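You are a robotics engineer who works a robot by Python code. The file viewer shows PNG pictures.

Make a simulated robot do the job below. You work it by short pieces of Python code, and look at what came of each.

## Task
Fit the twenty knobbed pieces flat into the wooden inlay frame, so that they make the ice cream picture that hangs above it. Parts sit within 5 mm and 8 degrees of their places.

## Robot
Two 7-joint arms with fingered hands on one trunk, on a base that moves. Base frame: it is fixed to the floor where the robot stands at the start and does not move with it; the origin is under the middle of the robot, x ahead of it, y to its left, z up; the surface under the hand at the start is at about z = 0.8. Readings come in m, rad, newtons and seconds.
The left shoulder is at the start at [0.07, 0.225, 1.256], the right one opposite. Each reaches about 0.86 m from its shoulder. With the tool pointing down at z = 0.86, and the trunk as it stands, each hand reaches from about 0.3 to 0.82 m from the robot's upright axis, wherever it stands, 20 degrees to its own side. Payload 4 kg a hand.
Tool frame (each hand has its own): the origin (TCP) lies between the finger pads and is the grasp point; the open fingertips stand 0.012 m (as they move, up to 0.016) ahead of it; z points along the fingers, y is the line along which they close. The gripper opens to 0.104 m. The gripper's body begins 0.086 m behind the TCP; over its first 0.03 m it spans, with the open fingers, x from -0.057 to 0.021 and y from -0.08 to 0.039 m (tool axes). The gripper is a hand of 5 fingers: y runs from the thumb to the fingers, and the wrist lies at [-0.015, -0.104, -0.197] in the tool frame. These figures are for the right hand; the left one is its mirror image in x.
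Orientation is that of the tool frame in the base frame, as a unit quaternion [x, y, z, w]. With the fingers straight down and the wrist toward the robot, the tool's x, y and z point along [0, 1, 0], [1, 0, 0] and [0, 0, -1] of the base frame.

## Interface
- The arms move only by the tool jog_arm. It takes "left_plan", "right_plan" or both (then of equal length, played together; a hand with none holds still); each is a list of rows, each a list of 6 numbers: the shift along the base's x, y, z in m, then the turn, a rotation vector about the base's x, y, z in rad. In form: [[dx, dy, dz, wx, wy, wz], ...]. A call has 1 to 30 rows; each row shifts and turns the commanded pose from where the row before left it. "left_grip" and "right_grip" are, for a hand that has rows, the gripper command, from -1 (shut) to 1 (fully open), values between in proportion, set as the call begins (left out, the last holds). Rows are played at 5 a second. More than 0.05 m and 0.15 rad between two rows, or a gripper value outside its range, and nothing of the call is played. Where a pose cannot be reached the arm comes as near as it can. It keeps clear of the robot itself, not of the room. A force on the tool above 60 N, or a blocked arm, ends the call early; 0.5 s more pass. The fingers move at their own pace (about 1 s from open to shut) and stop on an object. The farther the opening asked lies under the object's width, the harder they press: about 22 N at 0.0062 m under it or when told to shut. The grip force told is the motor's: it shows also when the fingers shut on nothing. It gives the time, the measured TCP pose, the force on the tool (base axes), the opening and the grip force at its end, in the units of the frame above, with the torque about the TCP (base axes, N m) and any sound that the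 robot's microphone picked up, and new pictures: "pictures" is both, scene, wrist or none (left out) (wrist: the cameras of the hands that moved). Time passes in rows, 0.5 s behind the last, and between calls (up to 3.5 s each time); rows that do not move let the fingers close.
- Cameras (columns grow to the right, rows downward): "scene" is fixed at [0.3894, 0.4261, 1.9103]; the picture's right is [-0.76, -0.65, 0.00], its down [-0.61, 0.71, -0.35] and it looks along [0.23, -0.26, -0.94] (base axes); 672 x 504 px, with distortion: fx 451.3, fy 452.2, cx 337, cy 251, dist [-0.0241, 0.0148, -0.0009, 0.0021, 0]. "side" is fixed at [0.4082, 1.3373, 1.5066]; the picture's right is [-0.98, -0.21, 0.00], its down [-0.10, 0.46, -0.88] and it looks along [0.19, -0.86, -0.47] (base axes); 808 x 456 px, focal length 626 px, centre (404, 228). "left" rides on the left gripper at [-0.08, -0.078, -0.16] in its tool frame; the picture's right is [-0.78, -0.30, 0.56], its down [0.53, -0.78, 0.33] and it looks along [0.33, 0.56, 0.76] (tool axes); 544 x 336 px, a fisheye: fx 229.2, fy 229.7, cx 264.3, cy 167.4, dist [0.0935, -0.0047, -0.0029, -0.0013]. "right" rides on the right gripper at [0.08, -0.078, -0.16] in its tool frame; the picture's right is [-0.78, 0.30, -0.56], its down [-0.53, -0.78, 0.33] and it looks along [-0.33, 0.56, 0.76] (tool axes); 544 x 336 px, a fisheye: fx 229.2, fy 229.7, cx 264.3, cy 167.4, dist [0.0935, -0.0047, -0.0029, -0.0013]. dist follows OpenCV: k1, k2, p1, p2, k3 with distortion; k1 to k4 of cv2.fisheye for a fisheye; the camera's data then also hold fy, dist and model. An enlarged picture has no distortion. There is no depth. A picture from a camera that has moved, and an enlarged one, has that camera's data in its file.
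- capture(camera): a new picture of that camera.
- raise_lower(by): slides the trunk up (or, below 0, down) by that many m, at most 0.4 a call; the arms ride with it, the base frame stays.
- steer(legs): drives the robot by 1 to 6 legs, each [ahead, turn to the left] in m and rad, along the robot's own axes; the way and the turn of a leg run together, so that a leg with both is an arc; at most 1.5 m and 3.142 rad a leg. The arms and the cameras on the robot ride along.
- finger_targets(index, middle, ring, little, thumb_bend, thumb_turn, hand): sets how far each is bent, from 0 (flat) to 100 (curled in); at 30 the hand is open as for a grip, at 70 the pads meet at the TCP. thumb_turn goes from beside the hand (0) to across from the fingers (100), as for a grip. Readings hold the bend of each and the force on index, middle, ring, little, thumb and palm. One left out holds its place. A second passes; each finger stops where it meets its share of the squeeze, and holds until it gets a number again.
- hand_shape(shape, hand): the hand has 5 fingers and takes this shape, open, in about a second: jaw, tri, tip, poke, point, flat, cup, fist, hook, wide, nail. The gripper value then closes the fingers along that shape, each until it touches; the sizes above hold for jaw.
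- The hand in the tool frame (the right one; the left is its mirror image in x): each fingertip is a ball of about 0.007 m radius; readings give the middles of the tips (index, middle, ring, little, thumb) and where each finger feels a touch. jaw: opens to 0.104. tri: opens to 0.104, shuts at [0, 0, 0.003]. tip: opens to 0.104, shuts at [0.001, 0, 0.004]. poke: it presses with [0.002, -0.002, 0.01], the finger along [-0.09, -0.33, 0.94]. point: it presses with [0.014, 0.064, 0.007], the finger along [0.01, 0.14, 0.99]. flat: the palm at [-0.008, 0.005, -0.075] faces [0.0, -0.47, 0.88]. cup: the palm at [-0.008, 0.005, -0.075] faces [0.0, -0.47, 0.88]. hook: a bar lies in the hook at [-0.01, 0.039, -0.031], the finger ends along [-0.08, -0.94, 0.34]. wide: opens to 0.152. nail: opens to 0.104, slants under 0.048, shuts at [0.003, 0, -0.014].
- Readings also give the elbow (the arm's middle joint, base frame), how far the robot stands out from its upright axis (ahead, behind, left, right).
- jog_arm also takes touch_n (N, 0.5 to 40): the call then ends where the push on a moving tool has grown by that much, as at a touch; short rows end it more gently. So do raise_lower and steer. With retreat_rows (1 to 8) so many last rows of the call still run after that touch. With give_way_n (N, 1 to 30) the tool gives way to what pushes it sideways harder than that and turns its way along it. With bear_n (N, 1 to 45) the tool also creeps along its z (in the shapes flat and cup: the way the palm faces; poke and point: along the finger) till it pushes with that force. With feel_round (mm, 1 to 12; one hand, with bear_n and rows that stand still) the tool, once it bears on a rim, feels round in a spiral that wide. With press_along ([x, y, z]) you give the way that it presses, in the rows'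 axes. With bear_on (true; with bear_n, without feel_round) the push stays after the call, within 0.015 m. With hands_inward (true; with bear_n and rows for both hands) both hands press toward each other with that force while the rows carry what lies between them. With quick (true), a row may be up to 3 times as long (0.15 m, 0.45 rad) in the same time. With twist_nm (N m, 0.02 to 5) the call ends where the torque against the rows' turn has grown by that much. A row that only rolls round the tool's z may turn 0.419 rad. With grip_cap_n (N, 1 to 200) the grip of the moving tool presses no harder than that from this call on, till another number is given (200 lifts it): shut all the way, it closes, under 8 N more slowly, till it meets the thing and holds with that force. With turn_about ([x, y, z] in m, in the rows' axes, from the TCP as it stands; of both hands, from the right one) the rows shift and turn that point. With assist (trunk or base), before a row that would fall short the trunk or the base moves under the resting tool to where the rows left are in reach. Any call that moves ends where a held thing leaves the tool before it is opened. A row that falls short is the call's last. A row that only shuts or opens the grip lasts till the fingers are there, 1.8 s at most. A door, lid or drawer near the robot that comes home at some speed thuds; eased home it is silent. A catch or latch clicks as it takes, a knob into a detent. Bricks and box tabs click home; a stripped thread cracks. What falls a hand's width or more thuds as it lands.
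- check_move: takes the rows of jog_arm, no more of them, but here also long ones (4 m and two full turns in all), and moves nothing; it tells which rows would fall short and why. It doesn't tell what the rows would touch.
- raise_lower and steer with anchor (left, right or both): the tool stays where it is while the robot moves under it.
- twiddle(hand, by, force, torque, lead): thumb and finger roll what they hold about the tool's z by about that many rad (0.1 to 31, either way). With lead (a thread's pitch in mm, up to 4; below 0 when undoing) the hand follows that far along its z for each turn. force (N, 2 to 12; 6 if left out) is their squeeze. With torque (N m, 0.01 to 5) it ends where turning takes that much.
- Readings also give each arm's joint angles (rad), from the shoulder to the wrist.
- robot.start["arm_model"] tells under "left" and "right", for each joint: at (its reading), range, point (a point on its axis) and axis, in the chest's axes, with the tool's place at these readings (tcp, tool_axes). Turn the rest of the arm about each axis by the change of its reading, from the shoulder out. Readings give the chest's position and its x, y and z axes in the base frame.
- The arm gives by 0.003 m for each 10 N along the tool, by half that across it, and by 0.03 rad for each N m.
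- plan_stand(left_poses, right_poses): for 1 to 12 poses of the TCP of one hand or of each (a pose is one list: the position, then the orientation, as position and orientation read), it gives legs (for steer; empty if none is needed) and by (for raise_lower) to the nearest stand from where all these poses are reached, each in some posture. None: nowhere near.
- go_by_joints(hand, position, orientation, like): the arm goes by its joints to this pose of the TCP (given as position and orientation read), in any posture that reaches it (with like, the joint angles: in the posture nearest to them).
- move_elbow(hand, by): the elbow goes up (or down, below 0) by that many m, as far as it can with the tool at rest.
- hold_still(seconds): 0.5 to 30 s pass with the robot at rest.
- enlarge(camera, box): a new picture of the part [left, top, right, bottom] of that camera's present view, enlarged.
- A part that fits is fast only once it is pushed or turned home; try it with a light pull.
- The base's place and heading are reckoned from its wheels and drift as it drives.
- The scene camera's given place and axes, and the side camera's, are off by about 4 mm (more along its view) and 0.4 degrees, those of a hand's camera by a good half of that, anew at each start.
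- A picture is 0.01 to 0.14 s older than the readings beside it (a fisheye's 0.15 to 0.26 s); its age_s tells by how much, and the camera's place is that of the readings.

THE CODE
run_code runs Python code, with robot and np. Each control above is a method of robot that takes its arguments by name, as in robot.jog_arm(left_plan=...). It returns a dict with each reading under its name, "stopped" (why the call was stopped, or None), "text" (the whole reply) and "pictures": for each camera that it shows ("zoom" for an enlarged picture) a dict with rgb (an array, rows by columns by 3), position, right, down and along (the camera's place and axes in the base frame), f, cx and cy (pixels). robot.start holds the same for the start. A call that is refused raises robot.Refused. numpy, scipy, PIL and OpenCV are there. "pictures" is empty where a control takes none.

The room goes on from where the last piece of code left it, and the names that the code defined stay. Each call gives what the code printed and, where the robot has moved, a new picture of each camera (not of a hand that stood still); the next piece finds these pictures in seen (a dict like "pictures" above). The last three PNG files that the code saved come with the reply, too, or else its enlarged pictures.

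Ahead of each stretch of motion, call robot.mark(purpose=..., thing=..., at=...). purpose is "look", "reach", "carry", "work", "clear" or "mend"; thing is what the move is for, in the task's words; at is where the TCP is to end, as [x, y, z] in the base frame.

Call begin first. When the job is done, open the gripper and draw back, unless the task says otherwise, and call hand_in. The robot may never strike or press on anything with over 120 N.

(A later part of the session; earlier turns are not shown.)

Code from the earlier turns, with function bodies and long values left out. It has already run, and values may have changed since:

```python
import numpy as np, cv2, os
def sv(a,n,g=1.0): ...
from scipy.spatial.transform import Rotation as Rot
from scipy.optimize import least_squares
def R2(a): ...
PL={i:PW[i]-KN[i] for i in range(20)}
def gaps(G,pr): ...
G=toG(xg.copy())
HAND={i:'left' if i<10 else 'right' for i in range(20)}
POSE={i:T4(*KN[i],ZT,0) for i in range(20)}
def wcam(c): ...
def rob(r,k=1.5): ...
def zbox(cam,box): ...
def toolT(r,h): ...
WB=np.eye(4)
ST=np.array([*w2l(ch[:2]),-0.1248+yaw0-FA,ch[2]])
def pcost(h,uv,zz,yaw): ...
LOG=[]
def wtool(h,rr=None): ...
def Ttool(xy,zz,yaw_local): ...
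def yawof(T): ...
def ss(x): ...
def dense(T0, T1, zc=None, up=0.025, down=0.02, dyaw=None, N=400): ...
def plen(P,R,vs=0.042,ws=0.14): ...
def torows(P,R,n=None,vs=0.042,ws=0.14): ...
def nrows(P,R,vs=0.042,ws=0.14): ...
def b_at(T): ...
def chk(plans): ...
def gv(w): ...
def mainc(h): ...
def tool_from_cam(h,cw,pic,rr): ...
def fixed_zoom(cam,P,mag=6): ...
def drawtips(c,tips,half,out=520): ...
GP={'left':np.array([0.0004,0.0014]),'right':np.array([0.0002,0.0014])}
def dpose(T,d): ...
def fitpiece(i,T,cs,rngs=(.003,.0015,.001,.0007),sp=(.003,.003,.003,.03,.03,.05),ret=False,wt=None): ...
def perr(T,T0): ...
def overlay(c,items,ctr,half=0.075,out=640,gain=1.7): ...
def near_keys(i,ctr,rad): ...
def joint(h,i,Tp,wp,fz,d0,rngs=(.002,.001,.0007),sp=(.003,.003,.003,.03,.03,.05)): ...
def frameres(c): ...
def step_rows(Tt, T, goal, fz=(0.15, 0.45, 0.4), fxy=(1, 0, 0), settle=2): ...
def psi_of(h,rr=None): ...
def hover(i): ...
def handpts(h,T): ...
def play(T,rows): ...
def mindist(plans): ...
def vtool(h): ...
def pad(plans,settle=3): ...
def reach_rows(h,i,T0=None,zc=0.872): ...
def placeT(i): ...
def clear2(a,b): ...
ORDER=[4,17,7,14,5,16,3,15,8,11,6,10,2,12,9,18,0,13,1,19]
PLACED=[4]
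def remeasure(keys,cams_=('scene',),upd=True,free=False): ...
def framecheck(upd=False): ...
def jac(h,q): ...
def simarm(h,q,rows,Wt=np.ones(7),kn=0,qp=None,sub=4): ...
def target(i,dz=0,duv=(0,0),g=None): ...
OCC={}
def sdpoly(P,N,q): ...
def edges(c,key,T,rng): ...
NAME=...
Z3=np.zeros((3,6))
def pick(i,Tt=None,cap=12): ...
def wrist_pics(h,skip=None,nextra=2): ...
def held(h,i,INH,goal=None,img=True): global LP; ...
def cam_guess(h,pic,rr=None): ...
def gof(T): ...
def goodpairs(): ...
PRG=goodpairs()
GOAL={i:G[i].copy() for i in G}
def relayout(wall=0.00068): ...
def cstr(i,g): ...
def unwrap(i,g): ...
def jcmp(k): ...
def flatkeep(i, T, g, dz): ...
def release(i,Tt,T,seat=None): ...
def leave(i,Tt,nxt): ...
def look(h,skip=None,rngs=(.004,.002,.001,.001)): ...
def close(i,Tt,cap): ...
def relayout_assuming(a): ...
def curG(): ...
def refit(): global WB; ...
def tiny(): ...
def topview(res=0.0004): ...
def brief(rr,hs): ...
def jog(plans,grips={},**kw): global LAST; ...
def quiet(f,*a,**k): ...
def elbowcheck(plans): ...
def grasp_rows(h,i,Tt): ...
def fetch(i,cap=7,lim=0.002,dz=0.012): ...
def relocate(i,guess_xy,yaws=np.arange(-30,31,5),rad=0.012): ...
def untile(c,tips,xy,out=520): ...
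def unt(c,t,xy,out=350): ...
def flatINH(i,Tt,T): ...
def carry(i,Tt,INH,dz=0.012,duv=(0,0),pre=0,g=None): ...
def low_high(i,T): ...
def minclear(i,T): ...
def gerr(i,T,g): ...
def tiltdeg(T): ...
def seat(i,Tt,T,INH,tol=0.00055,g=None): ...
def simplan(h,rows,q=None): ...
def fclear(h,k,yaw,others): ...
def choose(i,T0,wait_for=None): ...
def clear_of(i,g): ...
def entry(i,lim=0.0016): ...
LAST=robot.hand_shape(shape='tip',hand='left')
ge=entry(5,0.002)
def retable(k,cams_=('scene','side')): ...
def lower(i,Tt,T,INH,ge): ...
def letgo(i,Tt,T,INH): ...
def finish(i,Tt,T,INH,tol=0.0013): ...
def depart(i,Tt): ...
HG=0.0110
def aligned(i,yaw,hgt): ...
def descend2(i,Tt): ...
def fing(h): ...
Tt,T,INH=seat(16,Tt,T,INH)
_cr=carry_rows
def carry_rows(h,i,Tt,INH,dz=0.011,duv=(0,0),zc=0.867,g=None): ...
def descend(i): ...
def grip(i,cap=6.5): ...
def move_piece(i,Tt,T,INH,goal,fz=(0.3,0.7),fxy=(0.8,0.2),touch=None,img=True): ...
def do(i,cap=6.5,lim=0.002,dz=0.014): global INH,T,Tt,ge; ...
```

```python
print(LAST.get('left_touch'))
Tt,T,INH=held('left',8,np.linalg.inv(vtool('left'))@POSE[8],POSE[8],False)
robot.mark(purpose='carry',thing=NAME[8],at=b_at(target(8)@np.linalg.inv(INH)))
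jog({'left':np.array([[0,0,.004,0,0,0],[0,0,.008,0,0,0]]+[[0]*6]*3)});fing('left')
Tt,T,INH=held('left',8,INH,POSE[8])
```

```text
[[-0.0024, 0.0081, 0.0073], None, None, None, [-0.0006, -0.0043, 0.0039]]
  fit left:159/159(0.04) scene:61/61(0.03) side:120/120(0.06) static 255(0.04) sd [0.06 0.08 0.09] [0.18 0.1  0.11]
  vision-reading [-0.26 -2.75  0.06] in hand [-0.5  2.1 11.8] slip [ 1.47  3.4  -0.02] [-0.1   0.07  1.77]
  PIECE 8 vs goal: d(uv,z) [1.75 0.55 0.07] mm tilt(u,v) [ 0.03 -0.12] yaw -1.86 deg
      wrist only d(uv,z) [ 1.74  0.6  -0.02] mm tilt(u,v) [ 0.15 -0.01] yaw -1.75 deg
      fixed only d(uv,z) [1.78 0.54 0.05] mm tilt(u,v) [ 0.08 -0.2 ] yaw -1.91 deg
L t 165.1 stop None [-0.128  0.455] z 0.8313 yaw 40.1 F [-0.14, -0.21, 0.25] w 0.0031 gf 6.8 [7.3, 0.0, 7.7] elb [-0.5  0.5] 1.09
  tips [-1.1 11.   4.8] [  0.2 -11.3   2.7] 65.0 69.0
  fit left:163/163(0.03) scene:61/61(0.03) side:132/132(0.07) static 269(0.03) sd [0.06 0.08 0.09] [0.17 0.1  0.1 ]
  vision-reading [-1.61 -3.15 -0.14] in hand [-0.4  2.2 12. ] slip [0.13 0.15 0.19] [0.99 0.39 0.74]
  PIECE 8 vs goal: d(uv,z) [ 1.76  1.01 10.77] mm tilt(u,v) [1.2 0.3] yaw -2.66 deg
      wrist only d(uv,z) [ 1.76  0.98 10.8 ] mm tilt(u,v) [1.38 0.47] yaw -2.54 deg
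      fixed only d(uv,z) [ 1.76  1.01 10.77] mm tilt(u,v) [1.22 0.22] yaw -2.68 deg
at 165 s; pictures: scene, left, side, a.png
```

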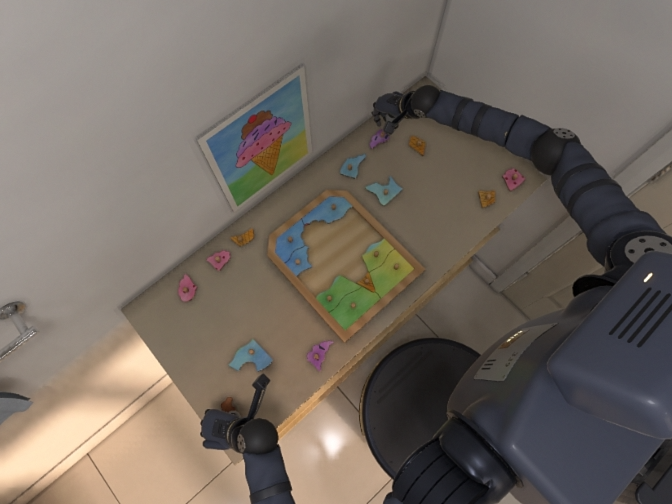

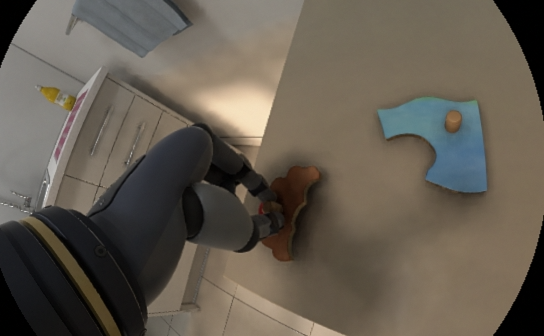

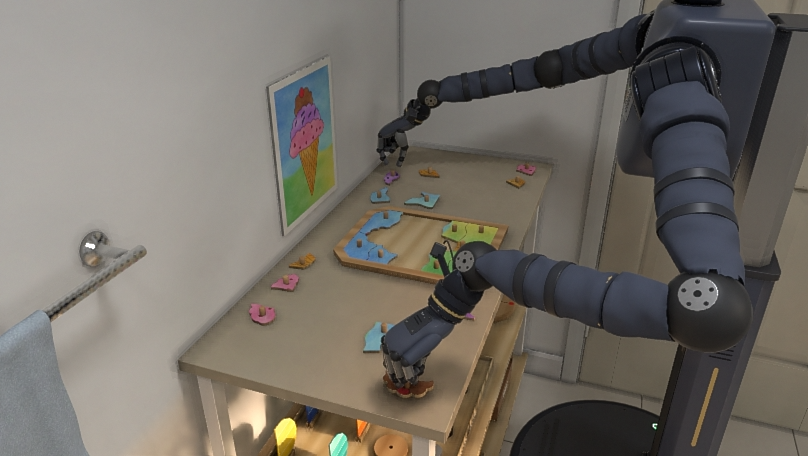

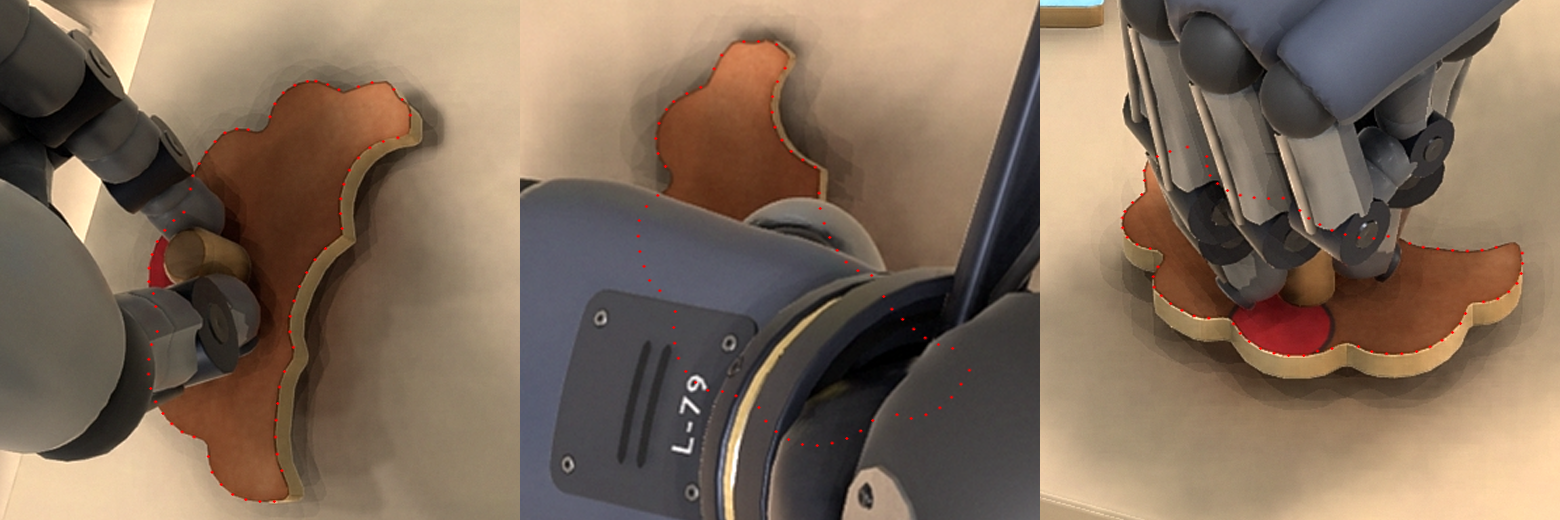

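```python
HGS={'left':0.0117,'right':0.0110}
def do(i,cap=6.5,lim=0.002,dz=0.014,gripped=False,stop=False):
    global Tt,T,INH,ge,HG
    HG=HGS[HAND[i]]
    try:
        if not gripped:
            relayout();ge=entry(i,lim)
            Tt,T,INH=grip(i,cap)
        Tt,T,INH=carry(i,Tt,INH,dz,g=ge);fing(HAND[i])
        if stop: return
        Tt,T,INH=lower(i,Tt,T,INH,ge)
        Tt,T,INH=seat(i,Tt,T,INH)
        assert gerr(i,T,GOAL[i])<0.0012,'not at its place'
        finish(i,Tt,T,INH);tiny()
    except AssertionError as e:
        print('HALT:',e);tiny() if 'grip' in str(e) or 'knob' in str(e) else None
do(8,gripped=True)
```

```text
sim elbow end [-0.21  0.28] 1.03 min v 0.283 margin 0.63
18 rows, gap to other hand 0.21 every row is in reach

L t 168.8 stop None [0.104 0.014] z 0.8411 yaw -41.4 F [0.05, -0.52, -0.44] w 0.0024 gf 6.2 [7.0, 0.1, 7.0] elb [-0.21  0.28] 1.03
  fit left:129/129(0.07) scene:42/42(0.11) side:102/102(0.10) static 1209(0.05) sd [0.06 0.08 0.09] [0.16 0.18 0.11]
  vision-reading [-0.26  0.76  0.03] in hand [-0.8  2.  11.7] slip [-0.41 -0.25 -0.31] [ 0.62 -0.34 -1.09]
  PIECE 8 vs goal: d(uv,z) [-1.85  3.07 13.05] mm tilt(u,v) [0.77 0.32] yaw 1.15 deg
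      wrist only d(uv,z) [-1.64  3.16 12.59] mm tilt(u,v) [0.65 0.43] yaw 1.10 deg
      fixed only d(uv,z) [-1.75  2.97 13.05] mm tilt(u,v) [0.69 0.34] yaw 1.13 deg
  tips [-1.1 11.   4.8] [ -0.4 -11.2   3. ] 65.0 69.0
  moved; off d(uv,z) [ 1.05 -0.47  0.47] mm tilt(u,v) [-0.41 -0.08] yaw 0.23 deg | slip 0.1 deg {16: 0.52, 3: 0.7, 15: 2.48} h 8.3..8.7 F [0.09, 0.07, -0.48]
  moved; off d(uv,z) [0.11 0.33 0.53] mm tilt(u,v) [-1.12  0.01] yaw 0.09 deg | slip 0.7 deg {16: 0.99, 3: 1.19, 15: 1.7} h 0.4..1.4 F [-0.19, -0.08, -0.02]
L t 173.2 stop None [0.107 0.012] z 0.8304 yaw -42.5 F [-0.04, 0.03, -0.15] w 0.0242 gf 0.1 [0.1, 0.0, 0.0] elb [-0.22  0.28] 1.03
  after release d(uv,z) [-0.26  0.18 -0.27] mm tilt(u,v) [0.43 0.01] yaw 0.91 deg {16: 0.79, 3: 1.24, 15: 1.8}
  next 6 pick 50 place -134 elbow v 0.281 margin 0.33 finger room 0.024 cost 2.3
  sim elbow end [-0.38  0.39] 0.98 min v 0.281 margin 0.33
17 rows, gap 0.21 every row is in reach

L t 176.8 stop None [-0.038  0.321] z 0.8462 yaw 49.8 F [0.49, -0.15, -0.28] w 0.0238 gf 0.1 [0.1, 0.1, 0.0] elb [-0.38  0.4 ] 0.99
laid 8 d(uv,z) [ 0.04  0.22 -0.  ] mm tilt(u,v) [0. 0.] yaw 0.96 deg scene:58/58(0.03) sd [0.07 0.17 0.01][0.01 0.01 0.22]
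laid 16 d(uv,z) [ 0.3  -0.42  0.  ] mm tilt(u,v) [-0.  0.] yaw -0.13 deg scene:152/152(0.04) sd [0.06 0.06 0.01][0.01 0.01 0.08]
laid 3 d(uv,z) [0.33 0.23 0.  ] mm tilt(u,v) [-0.  0.] yaw 0.01 deg scene:190/190(0.04) sd [0.04 0.08 0.01][0.01 0.01 0.07]
laid 15 d(uv,z) [-0.58  0.53  0.  ] mm tilt(u,v) [-0.  0.] yaw 0.08 deg scene:148/148(0.03) sd [0.05 0.07 0.01][0.01 0.01 0.12]
at 177 s; pictures: scene, left, side, a.png
```

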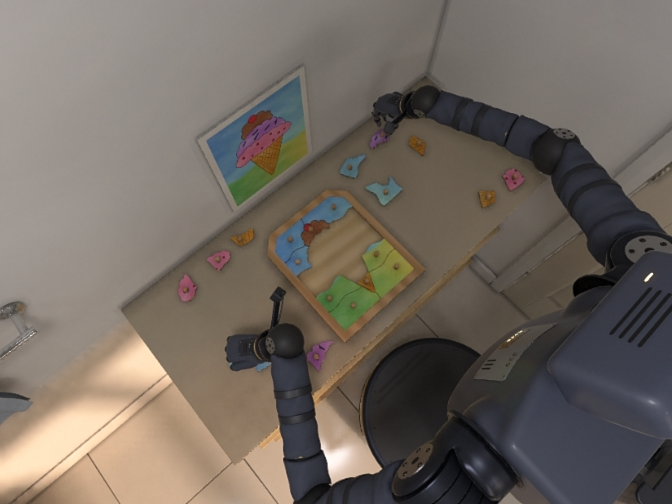

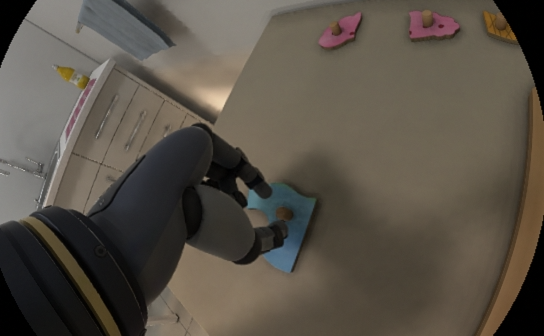

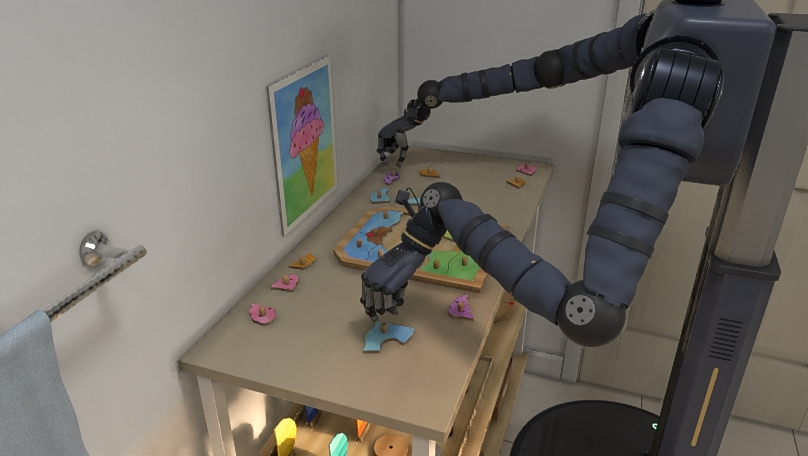

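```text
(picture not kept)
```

```python
relayout();g6=entry(6,0.003);g11=entry(11,0.002)
sv(topview(),'a.png',1.6)
```

```text
tightest planned gaps [(np.float64(0.52), (6, 5)), (np.float64(0.56), (15, 6)), (np.float64(0.61), (11, 8))]
  goal-nominal [-0.24  0.18] 0.47 {-1: -0.03, 5: 0.52, 15: 0.55} entry offset [-0.   -0.57] 0.08 {-1: 0.49, 5: 0.37, 15: 0.35}
  goal-nominal [-0.36  0.06] -0.41 {15: 0.71, 8: 0.6} entry offset [-1.36 -1.2 ] 0.19 {15: 2.31, 8: 2.3}
at 177 s; pictures: a.png
```

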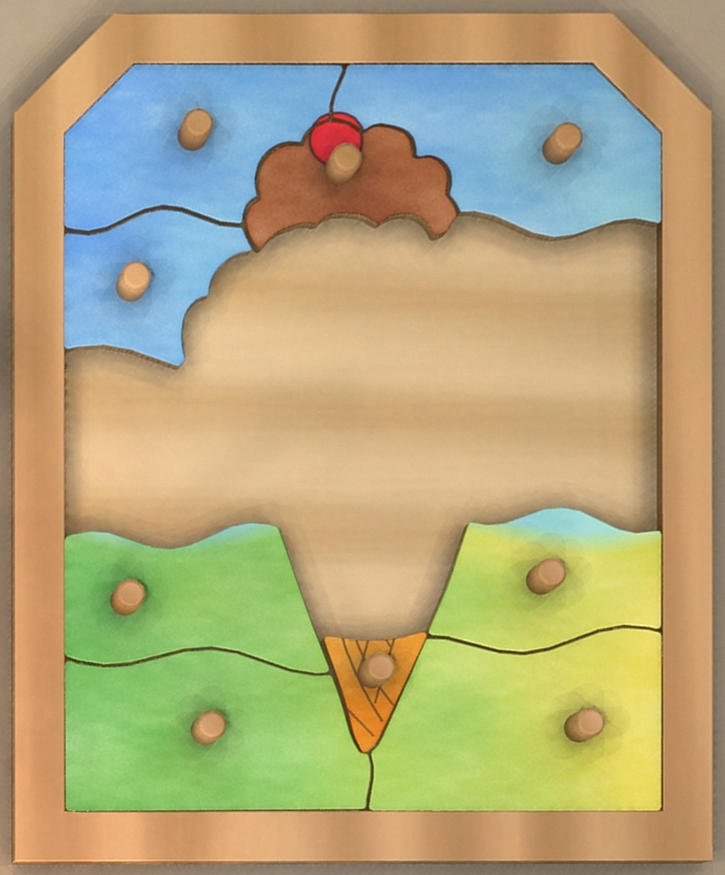

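```python
ge=g11;HG=HGS['right']
Tt,T,INH=grip(11)
Tt,T,INH=carry(11,Tt,INH,0.014,g=ge);fing('right')
Tt,T,INH=lower(11,Tt,T,INH,ge)
assert low_high(11,T)[1]<0.003
gp=G[11]+[.0012,.0006,0]
Tt,T,INH=move_piece(11,Tt,T,INH,flatkeep(11,T,gp,0.0003),fz=(.4,.3,.3),fxy=(.5,.3,.2),touch=3)
print(perr(T,target(11)))
def wristmeasure(keys):
    wp,fz=LP;OCC.clear()
    for k in keys:
        ctr=POSE[k][:3,:2]@PL[k].mean(0)+POSE[k][:3,3];cs=list(wp)+[fixed_zoom(c,ctr) for c in('scene','side')]
        T_,info=fitpiece(k,POSE[k],cs,rngs=(.0015,.0008,.0005),sp=(.002,.002,1e-5,1e-4,1e-4,.03));print('laid',k,perr(T_,target(k)),info);POSE[k]=T_
wristmeasure([15,8,3])
```

```text
R t 178.1 stop None [ 0.199 -0.336] z 0.8191 yaw -0.1 F [0.54, -0.15, 0.03] w 0.0243 gf 0.1 [0.0, 0.0, 0.1] elb [-0.2  -0.39] 1.11
  knob in tool [-1.73  0.7  11.27]
R t 179.0 stop None [ 0.198 -0.338] z 0.8199 yaw -0.1 F [0.05, -0.36, -0.06] w 0.0243 gf 0.1 [0.1, 0.0, 0.1] elb [-0.2  -0.39] 1.11
  knob in tool [ 0.11 -0.29 11.03]
R t 181.2 stop None [ 0.198 -0.339] z 0.8198 yaw -0.1 F [-0.04, 0.0, 0.08] w 0.0093 gf 6.2 [5.8, 0.0, 5.8] elb [-0.2  -0.39] 1.11
  tips [ 1.6 10.8  3.9] [ -0.6 -11.5   3. ] 67.0 67.0
  gripped: d(uv,z) [2.23 0.53 0.28] mm tilt(u,v) [0.77 0.18] yaw 3.32 deg [ 0.7  2.  10.7]
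  sim elbow end [-0.19 -0.3 ] 1.07 min v -0.418 margin 0.68
16 rows, gap to other hand 0.08 every row is in reach

R t 184.5 stop None [0.061 0.021] z 0.8421 yaw 19.8 F [0.03, 0.31, 0.16] w 0.0094 gf 6.3 [6.0, 0.0, 6.1] elb [-0.18 -0.3 ] 1.07
  fit right:125/125(0.04) scene:71/74(0.11) side:82/83(0.04) static 1174(0.05) sd [0.06 0.08 0.13] [0.19 0.24 0.1 ]
  vision-reading [-1.   -0.18 -1.37] in hand [ 1.2  2.2 11. ] slip [0.5  0.17 0.25] [0.44 0.02 2.18]
  PIECE 11 vs goal: d(uv,z) [-0.68 -1.58 13.32] mm tilt(u,v) [0.76 0.08] yaw -2.00 deg
      wrist only d(uv,z) [-0.63 -1.62 13.21] mm tilt(u,v) [0.76 0.09] yaw -1.99 deg
      fixed only d(uv,z) [-0.78 -1.26 13.55] mm tilt(u,v) [0.73 0.08] yaw -1.98 deg
  tips [ 1.6 10.8  3.9] [  0.8 -11.    3.2] 67.0 67.0
  moved; off d(uv,z) [0.36 0.19 0.31] mm tilt(u,v) [0.05 0.19] yaw -0.15 deg | slip 0.1 deg {15: 2.01, 8: 2.01} h 0.9..1.1 F [0.12, 0.19, -0.34]
  moved; off d(uv,z) [-0.21 -0.34 -0.46] mm tilt(u,v) [0.05 0.39] yaw -0.12 deg | slip 0.3 deg {15: -0.44, 8: -0.54} h -0.5..0.0 F [-0.06, 0.27, 0.07]
d(uv,z) [ 0.99  0.26 -0.16] mm tilt(u,v) [0.05 0.39] yaw -0.12 deg
laid 15 d(uv,z) [-0.4   0.49 -0.  ] mm tilt(u,v) [ 0. -0.] yaw 0.38 deg right:121/121(0.03) right:73/73(0.08) scene:130/130(0.04) side:76/76(0.07) sd [0.03 0.04 0.01][0.01 0.01 0.07]
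laid 8 d(uv,z) [ 0.56  0.2  -0.  ] mm tilt(u,v) [ 0. -0.] yaw 0.23 deg right:8/8(0.07) side:23/25(0.07) sd [0.16 0.17 0.01][0.01 0.01 0.37]
laid 3 d(uv,z) [0.35 0.32 0.  ] mm tilt(u,v) [-0. -0.] yaw 0.04 deg right:53/53(0.05) right:122/122(0.04) scene:173/173(0.03) side:117/117(0.10) sd [0.03 0.05 0.01][0.01 0.01 0.05]
at 188 s; pictures: scene, right, side, a.png
```

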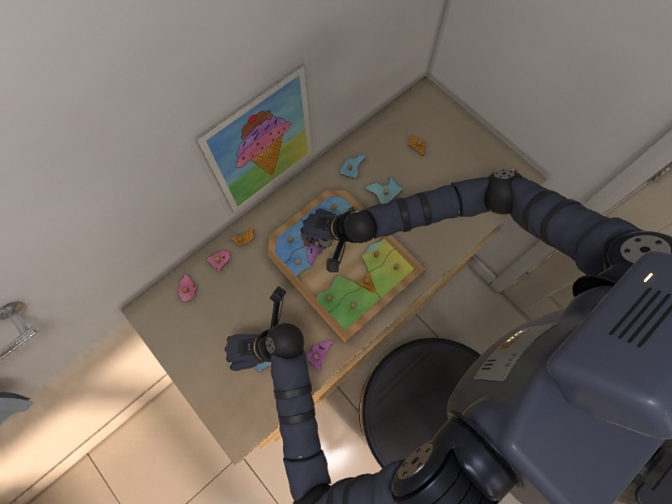

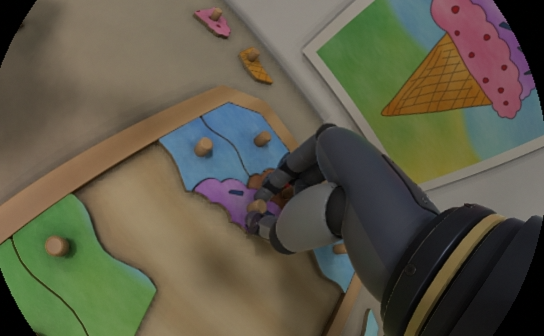

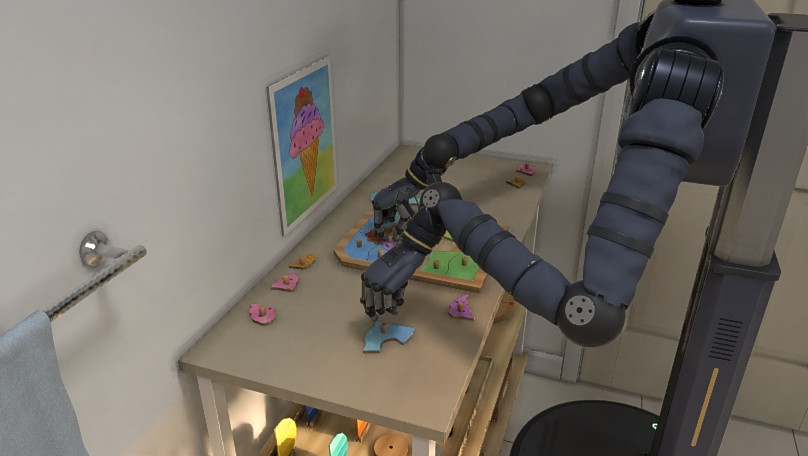

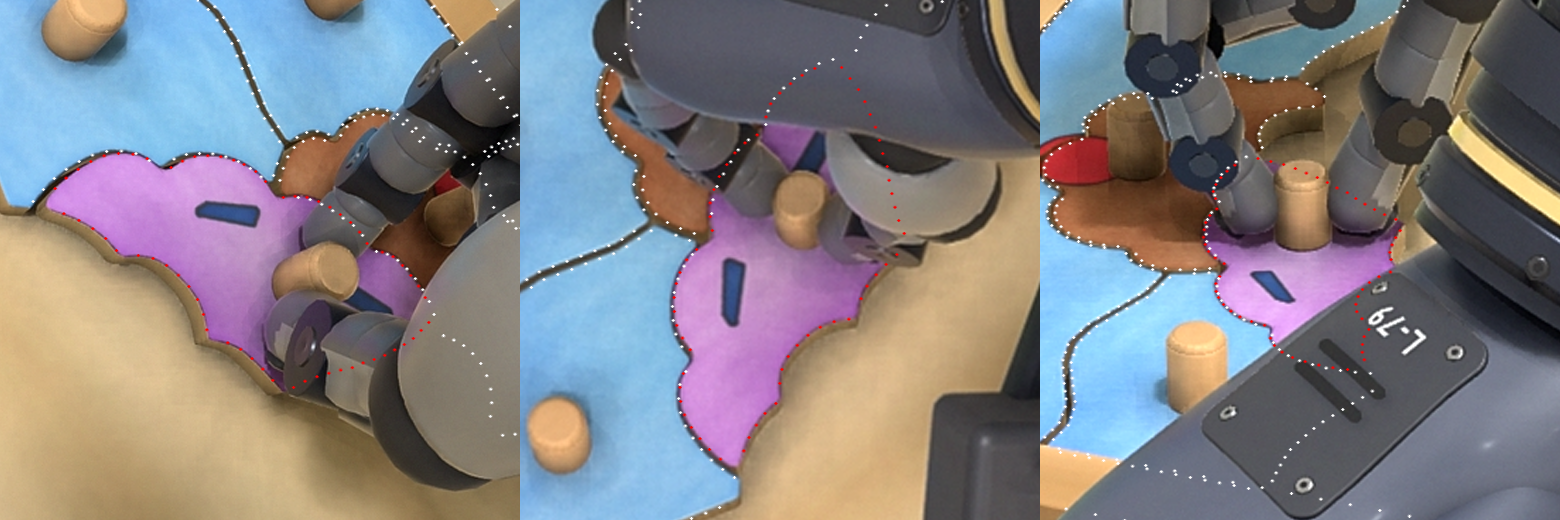

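```python
gp=G[11]+[.0017,.0006,0]
Tt,T,INH=move_piece(11,Tt,T,INH,flatkeep(11,T,gp,0.0001),fz=(.5,.5),fxy=(.6,.4),touch=3)
print(perr(T,target(11)));wristmeasure([15,8])
GOAL[11]=unwrap(11,gof(T))
finish(11,Tt,T,INH);remeasure([3,16]);_=framecheck();relayout();g6=entry(6,0.003);tiny()
```

```text
moved; off d(uv,z) [-0.16  0.42 -0.21] mm tilt(u,v) [0.18 0.22] yaw -0.74 deg | slip 0.6 deg {15: -1.35, 8: -0.52} h -0.2..-0.0 F [-0.55, -0.15, 0.19]
d(uv,z) [ 1.54  1.02 -0.11] mm tilt(u,v) [0.18 0.22] yaw -0.74 deg
laid 15 d(uv,z) [ 1.25  0.54 -0.  ] mm tilt(u,v) [ 0. -0.] yaw 0.06 deg right:85/85(0.03) right:57/57(0.03) scene:78/78(0.04) side:23/23(0.09) sd [0.04 0.04 0.01][0.01 0.01 0.08]
laid 8 d(uv,z) [ 1.22  0.26 -0.  ] mm tilt(u,v) [-0. -0.] yaw -0.71 deg right:12/12(0.07) side:40/40(0.05) sd [0.07 0.22 0.01][0.01 0.01 0.19]
R t 190.6 stop None [0.066 0.026] z 0.8282 yaw 22.3 F [-0.34, -0.07, 0.23] w 0.0231 gf 0.0 [0.1, 0.0, 0.0] elb [-0.18 -0.3 ] 1.06
  after release d(uv,z) [-0.09 -0.05 -0.15] mm tilt(u,v) [0.18 0.12] yaw -0.09 deg {15: 0.08, 8: 0.71}
  next 10 pick -40 place 111 elbow v -0.404 margin 0.67 finger room 0.046 cost 1.9
  sim elbow end [-0.17 -0.3 ] 1.09 min v -0.325 margin 0.68
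13 rows, gap 0.08 every row is in reach

R t 193.3 stop None [ 0.181 -0.194] z 0.8461 yaw -40.1 F [0.42, -0.02, -0.04] w 0.0231 gf 0.0 [0.1, 0.1, 0.1] elb [-0.17 -0.3 ] 1.09
laid 11 d(uv,z) [ 1.41  1.1  -0.  ] mm tilt(u,v) [ 0. -0.] yaw -0.79 deg scene:153/153(0.03) sd [0.06 0.07 0.01][0.01 0.01 0.11]
laid 15 d(uv,z) [ 1.17  0.54 -0.  ] mm tilt(u,v) [ 0. -0.] yaw 0.09 deg scene:89/89(0.02) sd [0.07 0.08 0.01][0.01 0.01 0.13]
laid 8 d(uv,z) [ 1.26  0.09 -0.  ] mm tilt(u,v) [-0. -0.] yaw -0.87 deg scene:44/44(0.05) sd [0.09 0.21 0.01][0.01 0.01 0.24]
laid 3 d(uv,z) [0.42 0.34 0.  ] mm tilt(u,v) [-0. -0.] yaw 0.14 deg scene:127/127(0.03) sd [0.05 0.1  0.01][0.01 0.01 0.1 ]
laid 16 d(uv,z) [ 0.38 -0.3   0.  ] mm tilt(u,v) [-0.  0.] yaw -0.20 deg scene:169/169(0.05) sd [0.05 0.06 0.01][0.01 0.01 0.08]
frame d(uv,z) [0.03 0.04 0.  ] mm tilt(u,v) [-0.  0.] yaw 0.05 deg scene:274/278(0.06) scene:298/302(0.10) scene:426/431(0.07) scene:308/308(0.07) sd [0.02 0.02 0.01][0.   0.   0.01]
  tightest planned gaps [(np.float64(0.67), (6, 0)), (np.float64(0.68), (19, 0)), (np.float64(0.83), (19, 1))]
  goal-nominal [0.6  0.18] 0.01 {-1: 0.18, 5: 1.13, 15: 1.39} entry offset [ 0.11 -0.95] 0.19 {-1: 1.1, 5: 0.93, 15: 0.99, 11: 7.46}
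at 193 s; pictures: scene, right, side, a.png
```

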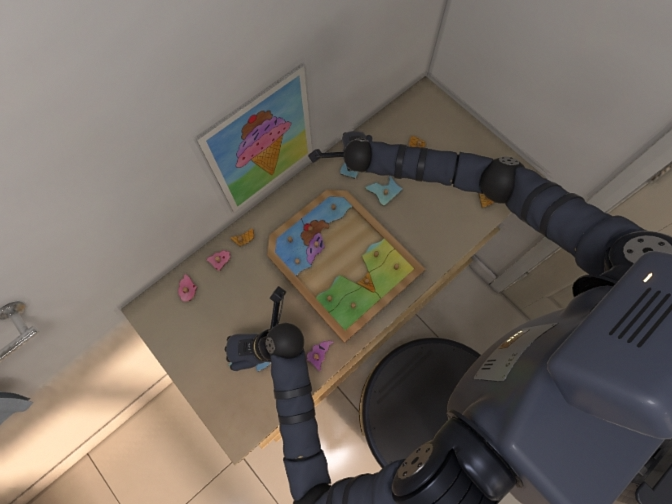

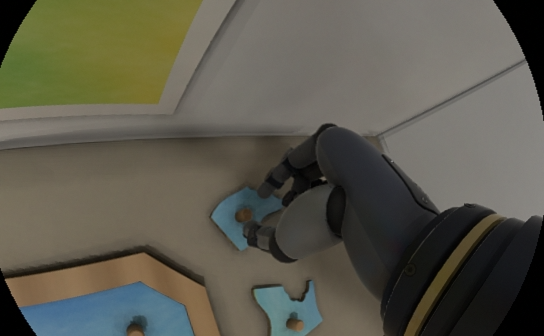

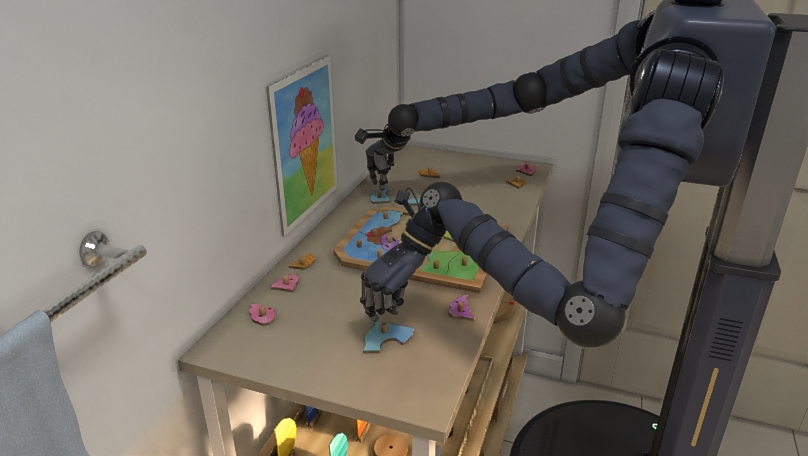

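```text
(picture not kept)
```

```python
do(6,lim=0.003)
```

```text
tightest planned gaps [(np.float64(0.67), (19, 0)), (np.float64(0.68), (6, 0)), (np.float64(0.83), (19, 1))]
  goal-nominal [0.6  0.18] 0.01 {-1: 0.18, 5: 1.13, 15: 1.39} entry offset [ 0.11 -0.95] 0.2 {-1: 1.1, 5: 0.94, 15: 0.99, 11: 7.46}
L t 194.6 stop None [-0.037  0.323] z 0.8194 yaw 49.9 F [0.24, 0.22, 0.06] w 0.0238 gf 0.1 [0.0, 0.0, 0.0] elb [-0.39  0.4 ] 0.98
  knob in tool [ 0.54  0.88 12.13]
L t 197.0 stop None [-0.037  0.323] z 0.8193 yaw 49.9 F [0.18, 0.11, -0.02] w 0.009 gf 6.9 [5.9, 0.0, 5.9] elb [-0.39  0.4 ] 0.98
  tips [-0.5  9.   3.9] [  0.1 -13.    3.1] 68.0 65.0
  gripped: d(uv,z) [-0.76 -1.01  0.5 ] mm tilt(u,v) [-0.23  0.37] yaw 0.74 deg [ 0.6 -0.5 11.6]
  sim elbow end [-0.19  0.32] 1.07 min v 0.323 margin 0.38
30 rows, gap to other hand 0.16 every row is in reach

L t 203.1 stop None [-0.012  0.099] z 0.8418 yaw -135.2 F [-0.06, -0.41, -0.24] w 0.009 gf 6.8 [5.9, 0.1, 5.9] elb [-0.2   0.33] 1.07
  fit left:132/132(0.03) left:96/96(0.03) scene:138/138(0.04) side:175/175(0.04) static 1440(0.07) sd [0.04 0.05 0.06] [0.07 0.09 0.07]
  vision-reading [-0.19  0.33  0.24] in hand [ 0.5 -0.5 12.3] slip [-0.02  0.05  0.62] [ 0.71 -1.03 -0.39]
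  PIECE 6 vs goal: d(uv,z) [ 2.6   4.37 13.34] mm tilt(u,v) [ 0.11 -1.47] yaw 0.40 deg
      wrist only d(uv,z) [ 2.56  4.47 13.53] mm tilt(u,v) [ 0.11 -1.5 ] yaw 0.36 deg
      fixed only d(uv,z) [ 2.61  4.36 13.33] mm tilt(u,v) [ 0.1  -1.48] yaw 0.42 deg
  tips [-0.5  9.   3.9] [ -0.3 -12.7   2.2] 68.0 65.0
  moved; off d(uv,z) [0.35 0.38 0.66] mm tilt(u,v) [ 0.02 -0.1 ] yaw -0.01 deg | slip 0.1 deg {-1: 0.72, 5: 1.39, 15: 0.78, 11: 7.34} h 8.7..8.8 F [0.04, 0.12, -0.23]
  moved; off d(uv,z) [-0.7   0.48 -0.32] mm tilt(u,v) [ 0.19 -0.24] yaw 0.13 deg | slip 0.3 deg {-1: 0.39, 5: 0.74, 15: 1.71} h -0.1..0.4 F [-0.06, -0.05, 0.06]
  moved; off d(uv,z) [-0.31 -0.36 -0.01] mm tilt(u,v) [ 0.14 -0.14] yaw 0.28 deg | slip 0.1 deg {-1: 0.45, 5: 0.83, 15: 1.57} h -0.1..0.2 F [-0.14, -0.22, -0.08]
L t 208.7 stop None [-0.017  0.094] z 0.8284 yaw -135.4 F [-0.15, -0.04, -0.08] w 0.0226 gf 0.1 [0.1, 0.0, 0.0] elb [-0.2   0.32] 1.06
  after release d(uv,z) [-0.16 -0.35  0.07] mm tilt(u,v) [ 0.17 -0.15] yaw 0.28 deg {-1: 0.44, 5: 0.96, 15: 1.44, 11: 8.0}
  next 2 pick -29 place -18 elbow v 0.300 margin 0.60 finger room 0.004 cost 2.5
  sim elbow end [-0.17  0.3 ] 1.09 min v 0.300 margin 0.68
19 rows, gap 0.13 every row is in reach

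L t 212.7 stop None [0.21  0.164] z 0.8472 yaw -30.1 F [0.46, -0.4, -0.1] w 0.0226 gf 0.0 [0.0, 0.1, 0.0] elb [-0.17  0.31] 1.09
laid 6 d(uv,z) [ 0.55 -0.21 -0.  ] mm tilt(u,v) [0. 0.] yaw 0.32 deg scene:200/200(0.03) sd [0.05 0.05 0.01][0.01 0.01 0.09]
laid 5 d(uv,z) [ 0.08  0.25 -0.  ] mm tilt(u,v) [0. 0.] yaw 0.36 deg scene:148/148(0.05) sd [0.07 0.07 0.01][0.01 0.01 0.09]
laid 15 d(uv,z) [ 1.18  0.54 -0.  ] mm tilt(u,v) [ 0. -0.] yaw 0.13 deg scene:86/86(0.02) sd [0.07 0.08 0.01][0.01 0.01 0.14]
at 213 s; pictures: scene, left, side, a.png
```

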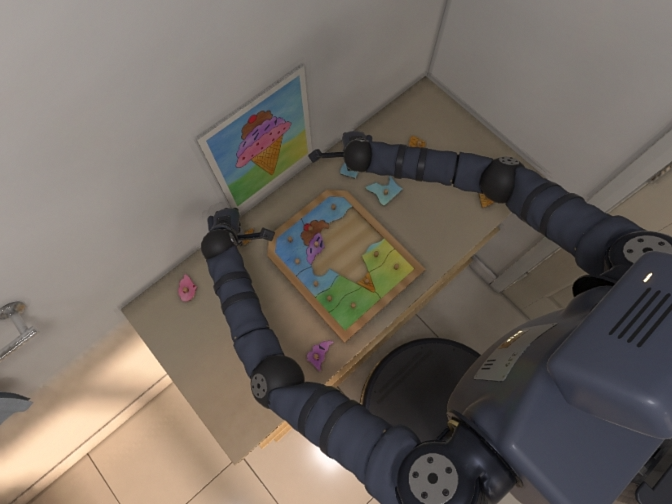

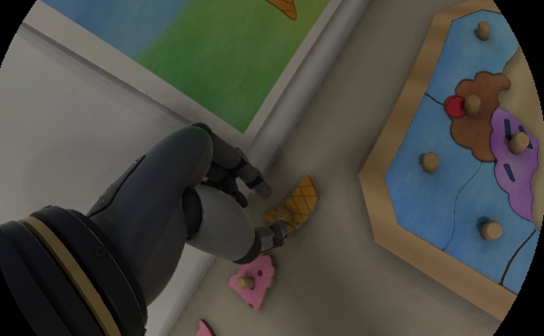

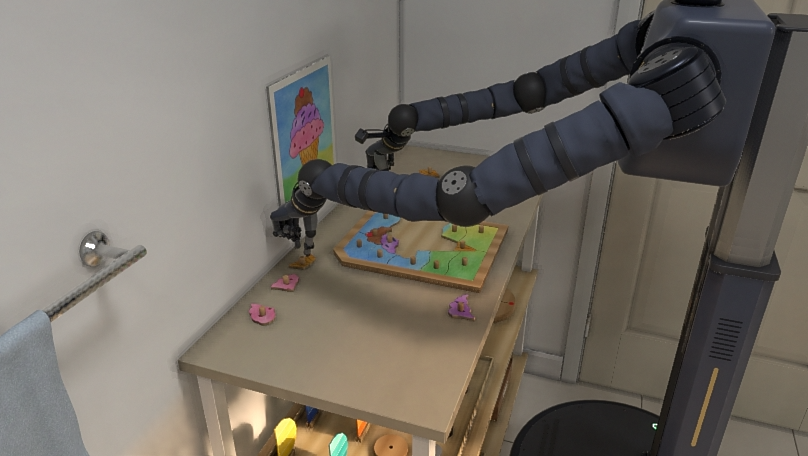

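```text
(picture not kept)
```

```python
print(LAST['stands out'],ST[0]+LAST['stands out'][0],LAST['left_force'],LAST['left_finger forces'],LAST['left_fingertips'])
for l in LOG[-40:]:
    pass
c=fixed_zoom('side',vtool('left')[:3,3]+[0.02,0,0.04],4);c2=fixed_zoom('scene',vtool('left')[:3,3]+[0.02,0,0.04],5)
sv(np.hstack([c['rgb'][:456,100:700],c2['rgb'][:456,50:650]]),'a.png',1.6)
```

```text
[0.777, 0.27, 0.383, 0.379] 0.26035422618839477 [-1.0, -0.5, 0.7] [0.0, 0.1, 0.0, 0.1, 0.0, 0.0] [[-0.0003, 0.0189, 0.0035], [0.0089, -0.0041, -0.0471], [0.0251, -0.0073, -0.0551], [0.0362, -0.0076, -0.0616], [-0.0001, -0.0195, 0.0033]]
at 213 s; pictures: a.png
```

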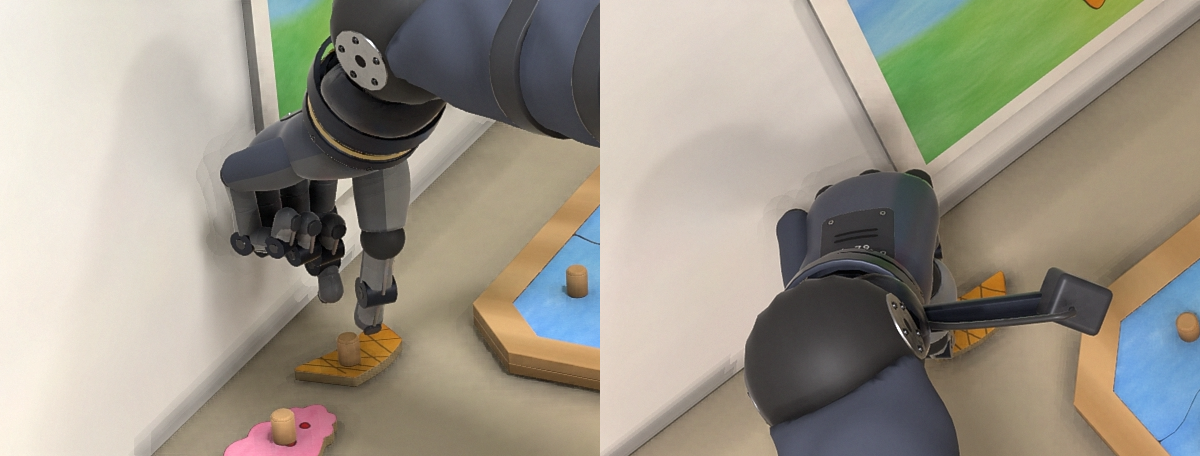

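```python
def letgo(i,Tt,T,INH):
    h=HAND[i];robot.mark(purpose='clear',thing=NAME[i],at=b_at(Tt))
    room=fclear(h,G[i][:2],yawof(Tt),[G[j][:2] for j in PLACED if j!=i])
    jog({h:np.zeros((2,6))},{h:gv(0.022 if room>0.007 else 0.019)})
    Tf=target(i,0,g=gof(T));Tt,T2,_=quiet(held,h,i,np.linalg.inv(Tt)@Tf,Tf,False)
    print('  after release',perr(T2,target(i,g=GOAL[i])),cstr(i,unwrap(i,gof(T2))))
    POSE[i]=target(i,0,g=gof(T2))
    return Tt,T2
_pc=pcost
def pcost(h,uv,zz,yaw):
    c,a=_pc(h,uv,zz,yaw)
    s=1 if h=='left' else -1
    ext=(np.array([[.04,.05*s],[.047,.02*s],[.047,-.015*s],[-.078,-.1*s],[-.1,-.08*s]])@R2(yaw).T+uv)
    if ext[:,0].max()>0.262 or ext[:,1].min()<-0.578: c+=10
    return c,a
do(10,lim=0.0022)
```

```text
tightest planned gaps [(np.float64(0.63), (19, 0)), (np.float64(0.67), (6, 0)), (np.float64(0.69), (18, 13))]
  goal-nominal [0.29 0.08] -0.26 {-1: 0.5, 16: 0.92, 8: 1.32} entry offset [-1.07  0.87] 0.17 {-1: 1.42, 16: 1.64, 8: 1.2}
R t 214.0 stop None [ 0.181 -0.195] z 0.8212 yaw -40.0 F [0.07, -0.04, -0.19] w 0.0231 gf 0.1 [0.0, 0.1, 0.1] elb [-0.17 -0.29] 1.08
  knob in tool [ 0.05 -0.14 11.48]
R t 216.2 stop None [ 0.181 -0.195] z 0.8209 yaw -40.0 F [-0.04, 0.05, 0.33] w 0.0085 gf 6.5 [5.7, 0.1, 5.8] elb [-0.17 -0.29] 1.08
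  tips [1.9 9.4 3.8] [ -0.2 -12.8   2.7] 68.0 65.0
  gripped: d(uv,z) [-0.37  0.8   0.02] mm tilt(u,v) [-0.08 -0.12] yaw -1.04 deg [ 0.2 -0.4 11.2]
  sim elbow end [-0.17 -0.32] 1.11 min v -0.403 margin 0.65
26 rows, gap to other hand 0.15 every row is in reach

R t 221.6 stop None [ 0.062 -0.097] z 0.8422 yaw 112.5 F [-0.23, -0.07, -0.35] w 0.0093 gf 6.5 [5.7, 0.0, 5.8] elb [-0.16 -0.31] 1.11
  fit right:101/103(0.05) scene:81/81(0.07) side:20/21(0.06) static 1928(0.07) sd [0.07 0.06 0.11] [0.23 0.39 0.12]
  vision-reading [-0.18 -0.39 -0.41] in hand [ 0.3 -0.3 11.4] slip [0.08 0.09 0.17] [1.88 0.65 1.26]
  PIECE 10 vs goal: d(uv,z) [ 2.38 -2.85 13.94] mm tilt(u,v) [0.37 2.21] yaw -1.32 deg
      wrist only d(uv,z) [ 2.41 -2.64 13.52] mm tilt(u,v) [-0.07  2.18] yaw -1.26 deg
      fixed only d(uv,z) [ 2.66 -3.   13.44] mm tilt(u,v) [0.14 1.84] yaw -1.14 deg
  tips [1.9 9.4 3.8] [ -0.1 -13.1   1.4] 68.0 65.0
  moved; off d(uv,z) [ 0.1   0.34 -0.58] mm tilt(u,v) [ 0.11 -0.28] yaw 0.11 deg | slip 0.3 deg {-1: 1.74, 16: 1.45, 8: 0.82} h 7.4..7.8 F [0.04, 0.17, -0.06]
  moved; off d(uv,z) [-0.66 -0.29  0.37] mm tilt(u,v) [-0.04 -0.18] yaw 0.06 deg | slip 0.2 deg {-1: 1.26, 16: 2.27, 8: 1.56} h 0.8..1.1 F [0.44, 0.2, -0.35]
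  moved; off d(uv,z) [0.3  0.37 0.33] mm tilt(u,v) [ 0.26 -0.15] yaw -0.20 deg | slip 0.3 deg {-1: 0.8, 16: 0.53, 8: 0.78} h 0.3..0.6 F [0.29, 0.05, 0.21]
R t 227.2 stop None [ 0.062 -0.094] z 0.8284 yaw 113.2 F [0.01, 0.12, 0.04] w 0.0201 gf 0.1 [0.0, 0.0, 0.0] elb [-0.16 -0.3 ] 1.1
  after release d(uv,z) [ 0.37 -0.05 -0.42] mm tilt(u,v) [ 0.81 -0.45] yaw -0.46 deg {-1: 0.29, 16: 0.23, 8: 1.02}
  next 12 pick -20 place 67 elbow v -0.455 margin 0.67 finger room 0.045 cost 1.4
  sim elbow end [-0.26 -0.42] 1.07 min v -0.453 margin 0.66
22 rows, gap 0.15 every row is in reach

R t 231.8 stop None [ 0.059 -0.215] z 0.8467 yaw -20.2 F [-0.08, -0.32, -0.16] w 0.0201 gf 0.0 [0.1, 0.0, 0.0] elb [-0.26 -0.42] 1.07
laid 10 d(uv,z) [ 0.62  0.02 -0.  ] mm tilt(u,v) [0. 0.] yaw -0.75 deg scene:109/114(0.09) sd [0.07 0.08 0.01][0.01 0.01 0.15]
laid 16 d(uv,z) [ 0.62 -0.21  0.  ] mm tilt(u,v) [-0.  0.] yaw 0.03 deg scene:185/185(0.03) sd [0.05 0.06 0.01][0.01 0.01 0.07]
laid 8 d(uv,z) [ 1.24  0.07 -0.  ] mm tilt(u,v) [-0. -0.] yaw -0.91 deg scene:40/40(0.04) sd [0.08 0.23 0.01][0.01 0.01 0.25]
at 232 s; pictures: scene, right, side, a.png
```

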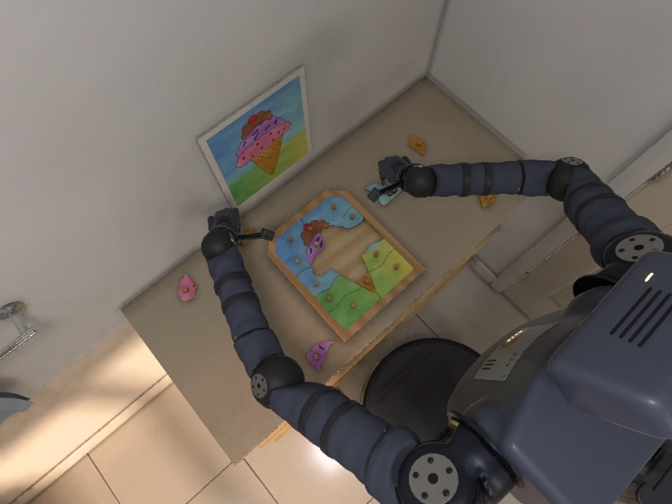

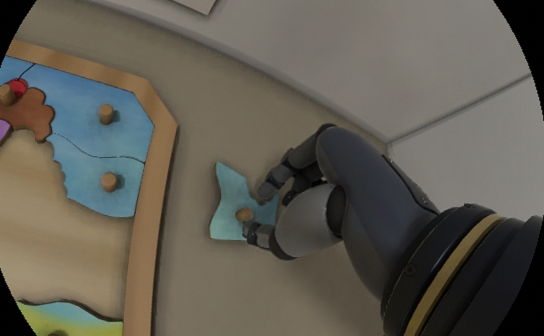

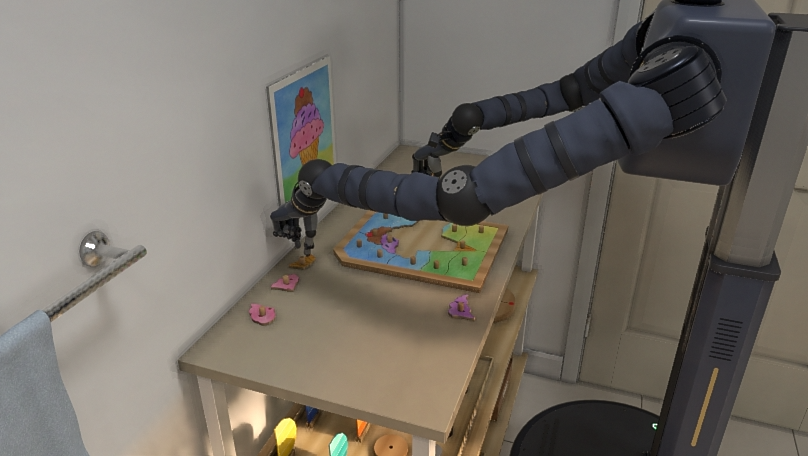

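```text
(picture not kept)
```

```python
def relayout(wall=0.00068,cur=None,bonus=0.00045):
    free=[i for i in range(20) if i not in PLACED];base=curG()
    if cur is None: cur=[i for i in ORDER if i not in PLACED][0]
    pr=[p for p in PRG if p[0] in free or p[1] in free]
    off=[wall if p[1]<0 else (bonus if cur in p[:2] and (p[0] in PLACED or p[1] in PLACED) else 0) for p in pr]
    def mk(x):
        g=dict(base);g.update({i:G[i]+x[3*k:3*k+3] for k,i in enumerate(free)});return g
    def f(x):
        r=[np.exp(-np.clip(g+o-0.001,-.002,1)/0.0005)/len(g)**0.25 for g,o in zip(gaps(mk(x),pr),off)]
        return np.r_[np.concatenate(r),x/np.tile([.003,.003,.05],len(free))]
    s=least_squares(f,np.concatenate([GOAL[i]-G[i] for i in free]),x_scale=np.tile([.001,.001,.02],len(free)),max_nfev=20)
    g=mk(s.x)
    for i in free: GOAL[i]=g[i]
    m=[(round(float(x.min())*1e3,2),p[:2]) for x,p in zip(gaps(g,pr),pr) if p[1]>=0 and cur not in p[:2]];m.sort();print('  tightest planned gaps',m[:3])
do(2,lim=0.0025)
```

```text
tightest planned gaps [(0.63, (18, 13)), (0.66, (19, 0)), (0.7, (6, 0))]
  goal-nominal [-0.23  0.03] -0.49 {4: 5.34, 7: 0.87, 14: 0.89, 5: 0.88} entry offset [ 1.91 -0.08] 0.19 {4: 7.22, 7: 2.76, 14: 1.58, 5: 1.6}
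L t 233.1 stop None [0.212 0.162] z 0.8202 yaw -30.2 F [-0.09, 0.21, 0.1] w 0.0226 gf 0.0 [0.1, 0.0, 0.0] elb [-0.17  0.28] 1.09
  knob in tool [ 0.4   0.52 11.99]
L t 235.4 stop None [0.212 0.162] z 0.8202 yaw -30.2 F [-0.12, -0.04, 0.17] w 0.0048 gf 6.3 [6.1, 0.0, 6.0] elb [-0.17  0.29] 1.09
  tips [-1.5  9.2  5.1] [ -0.5 -13.6   2.8] 67.0 66.0
HALT: weak grip
at 235 s; pictures: scene, left, side, a.png
```

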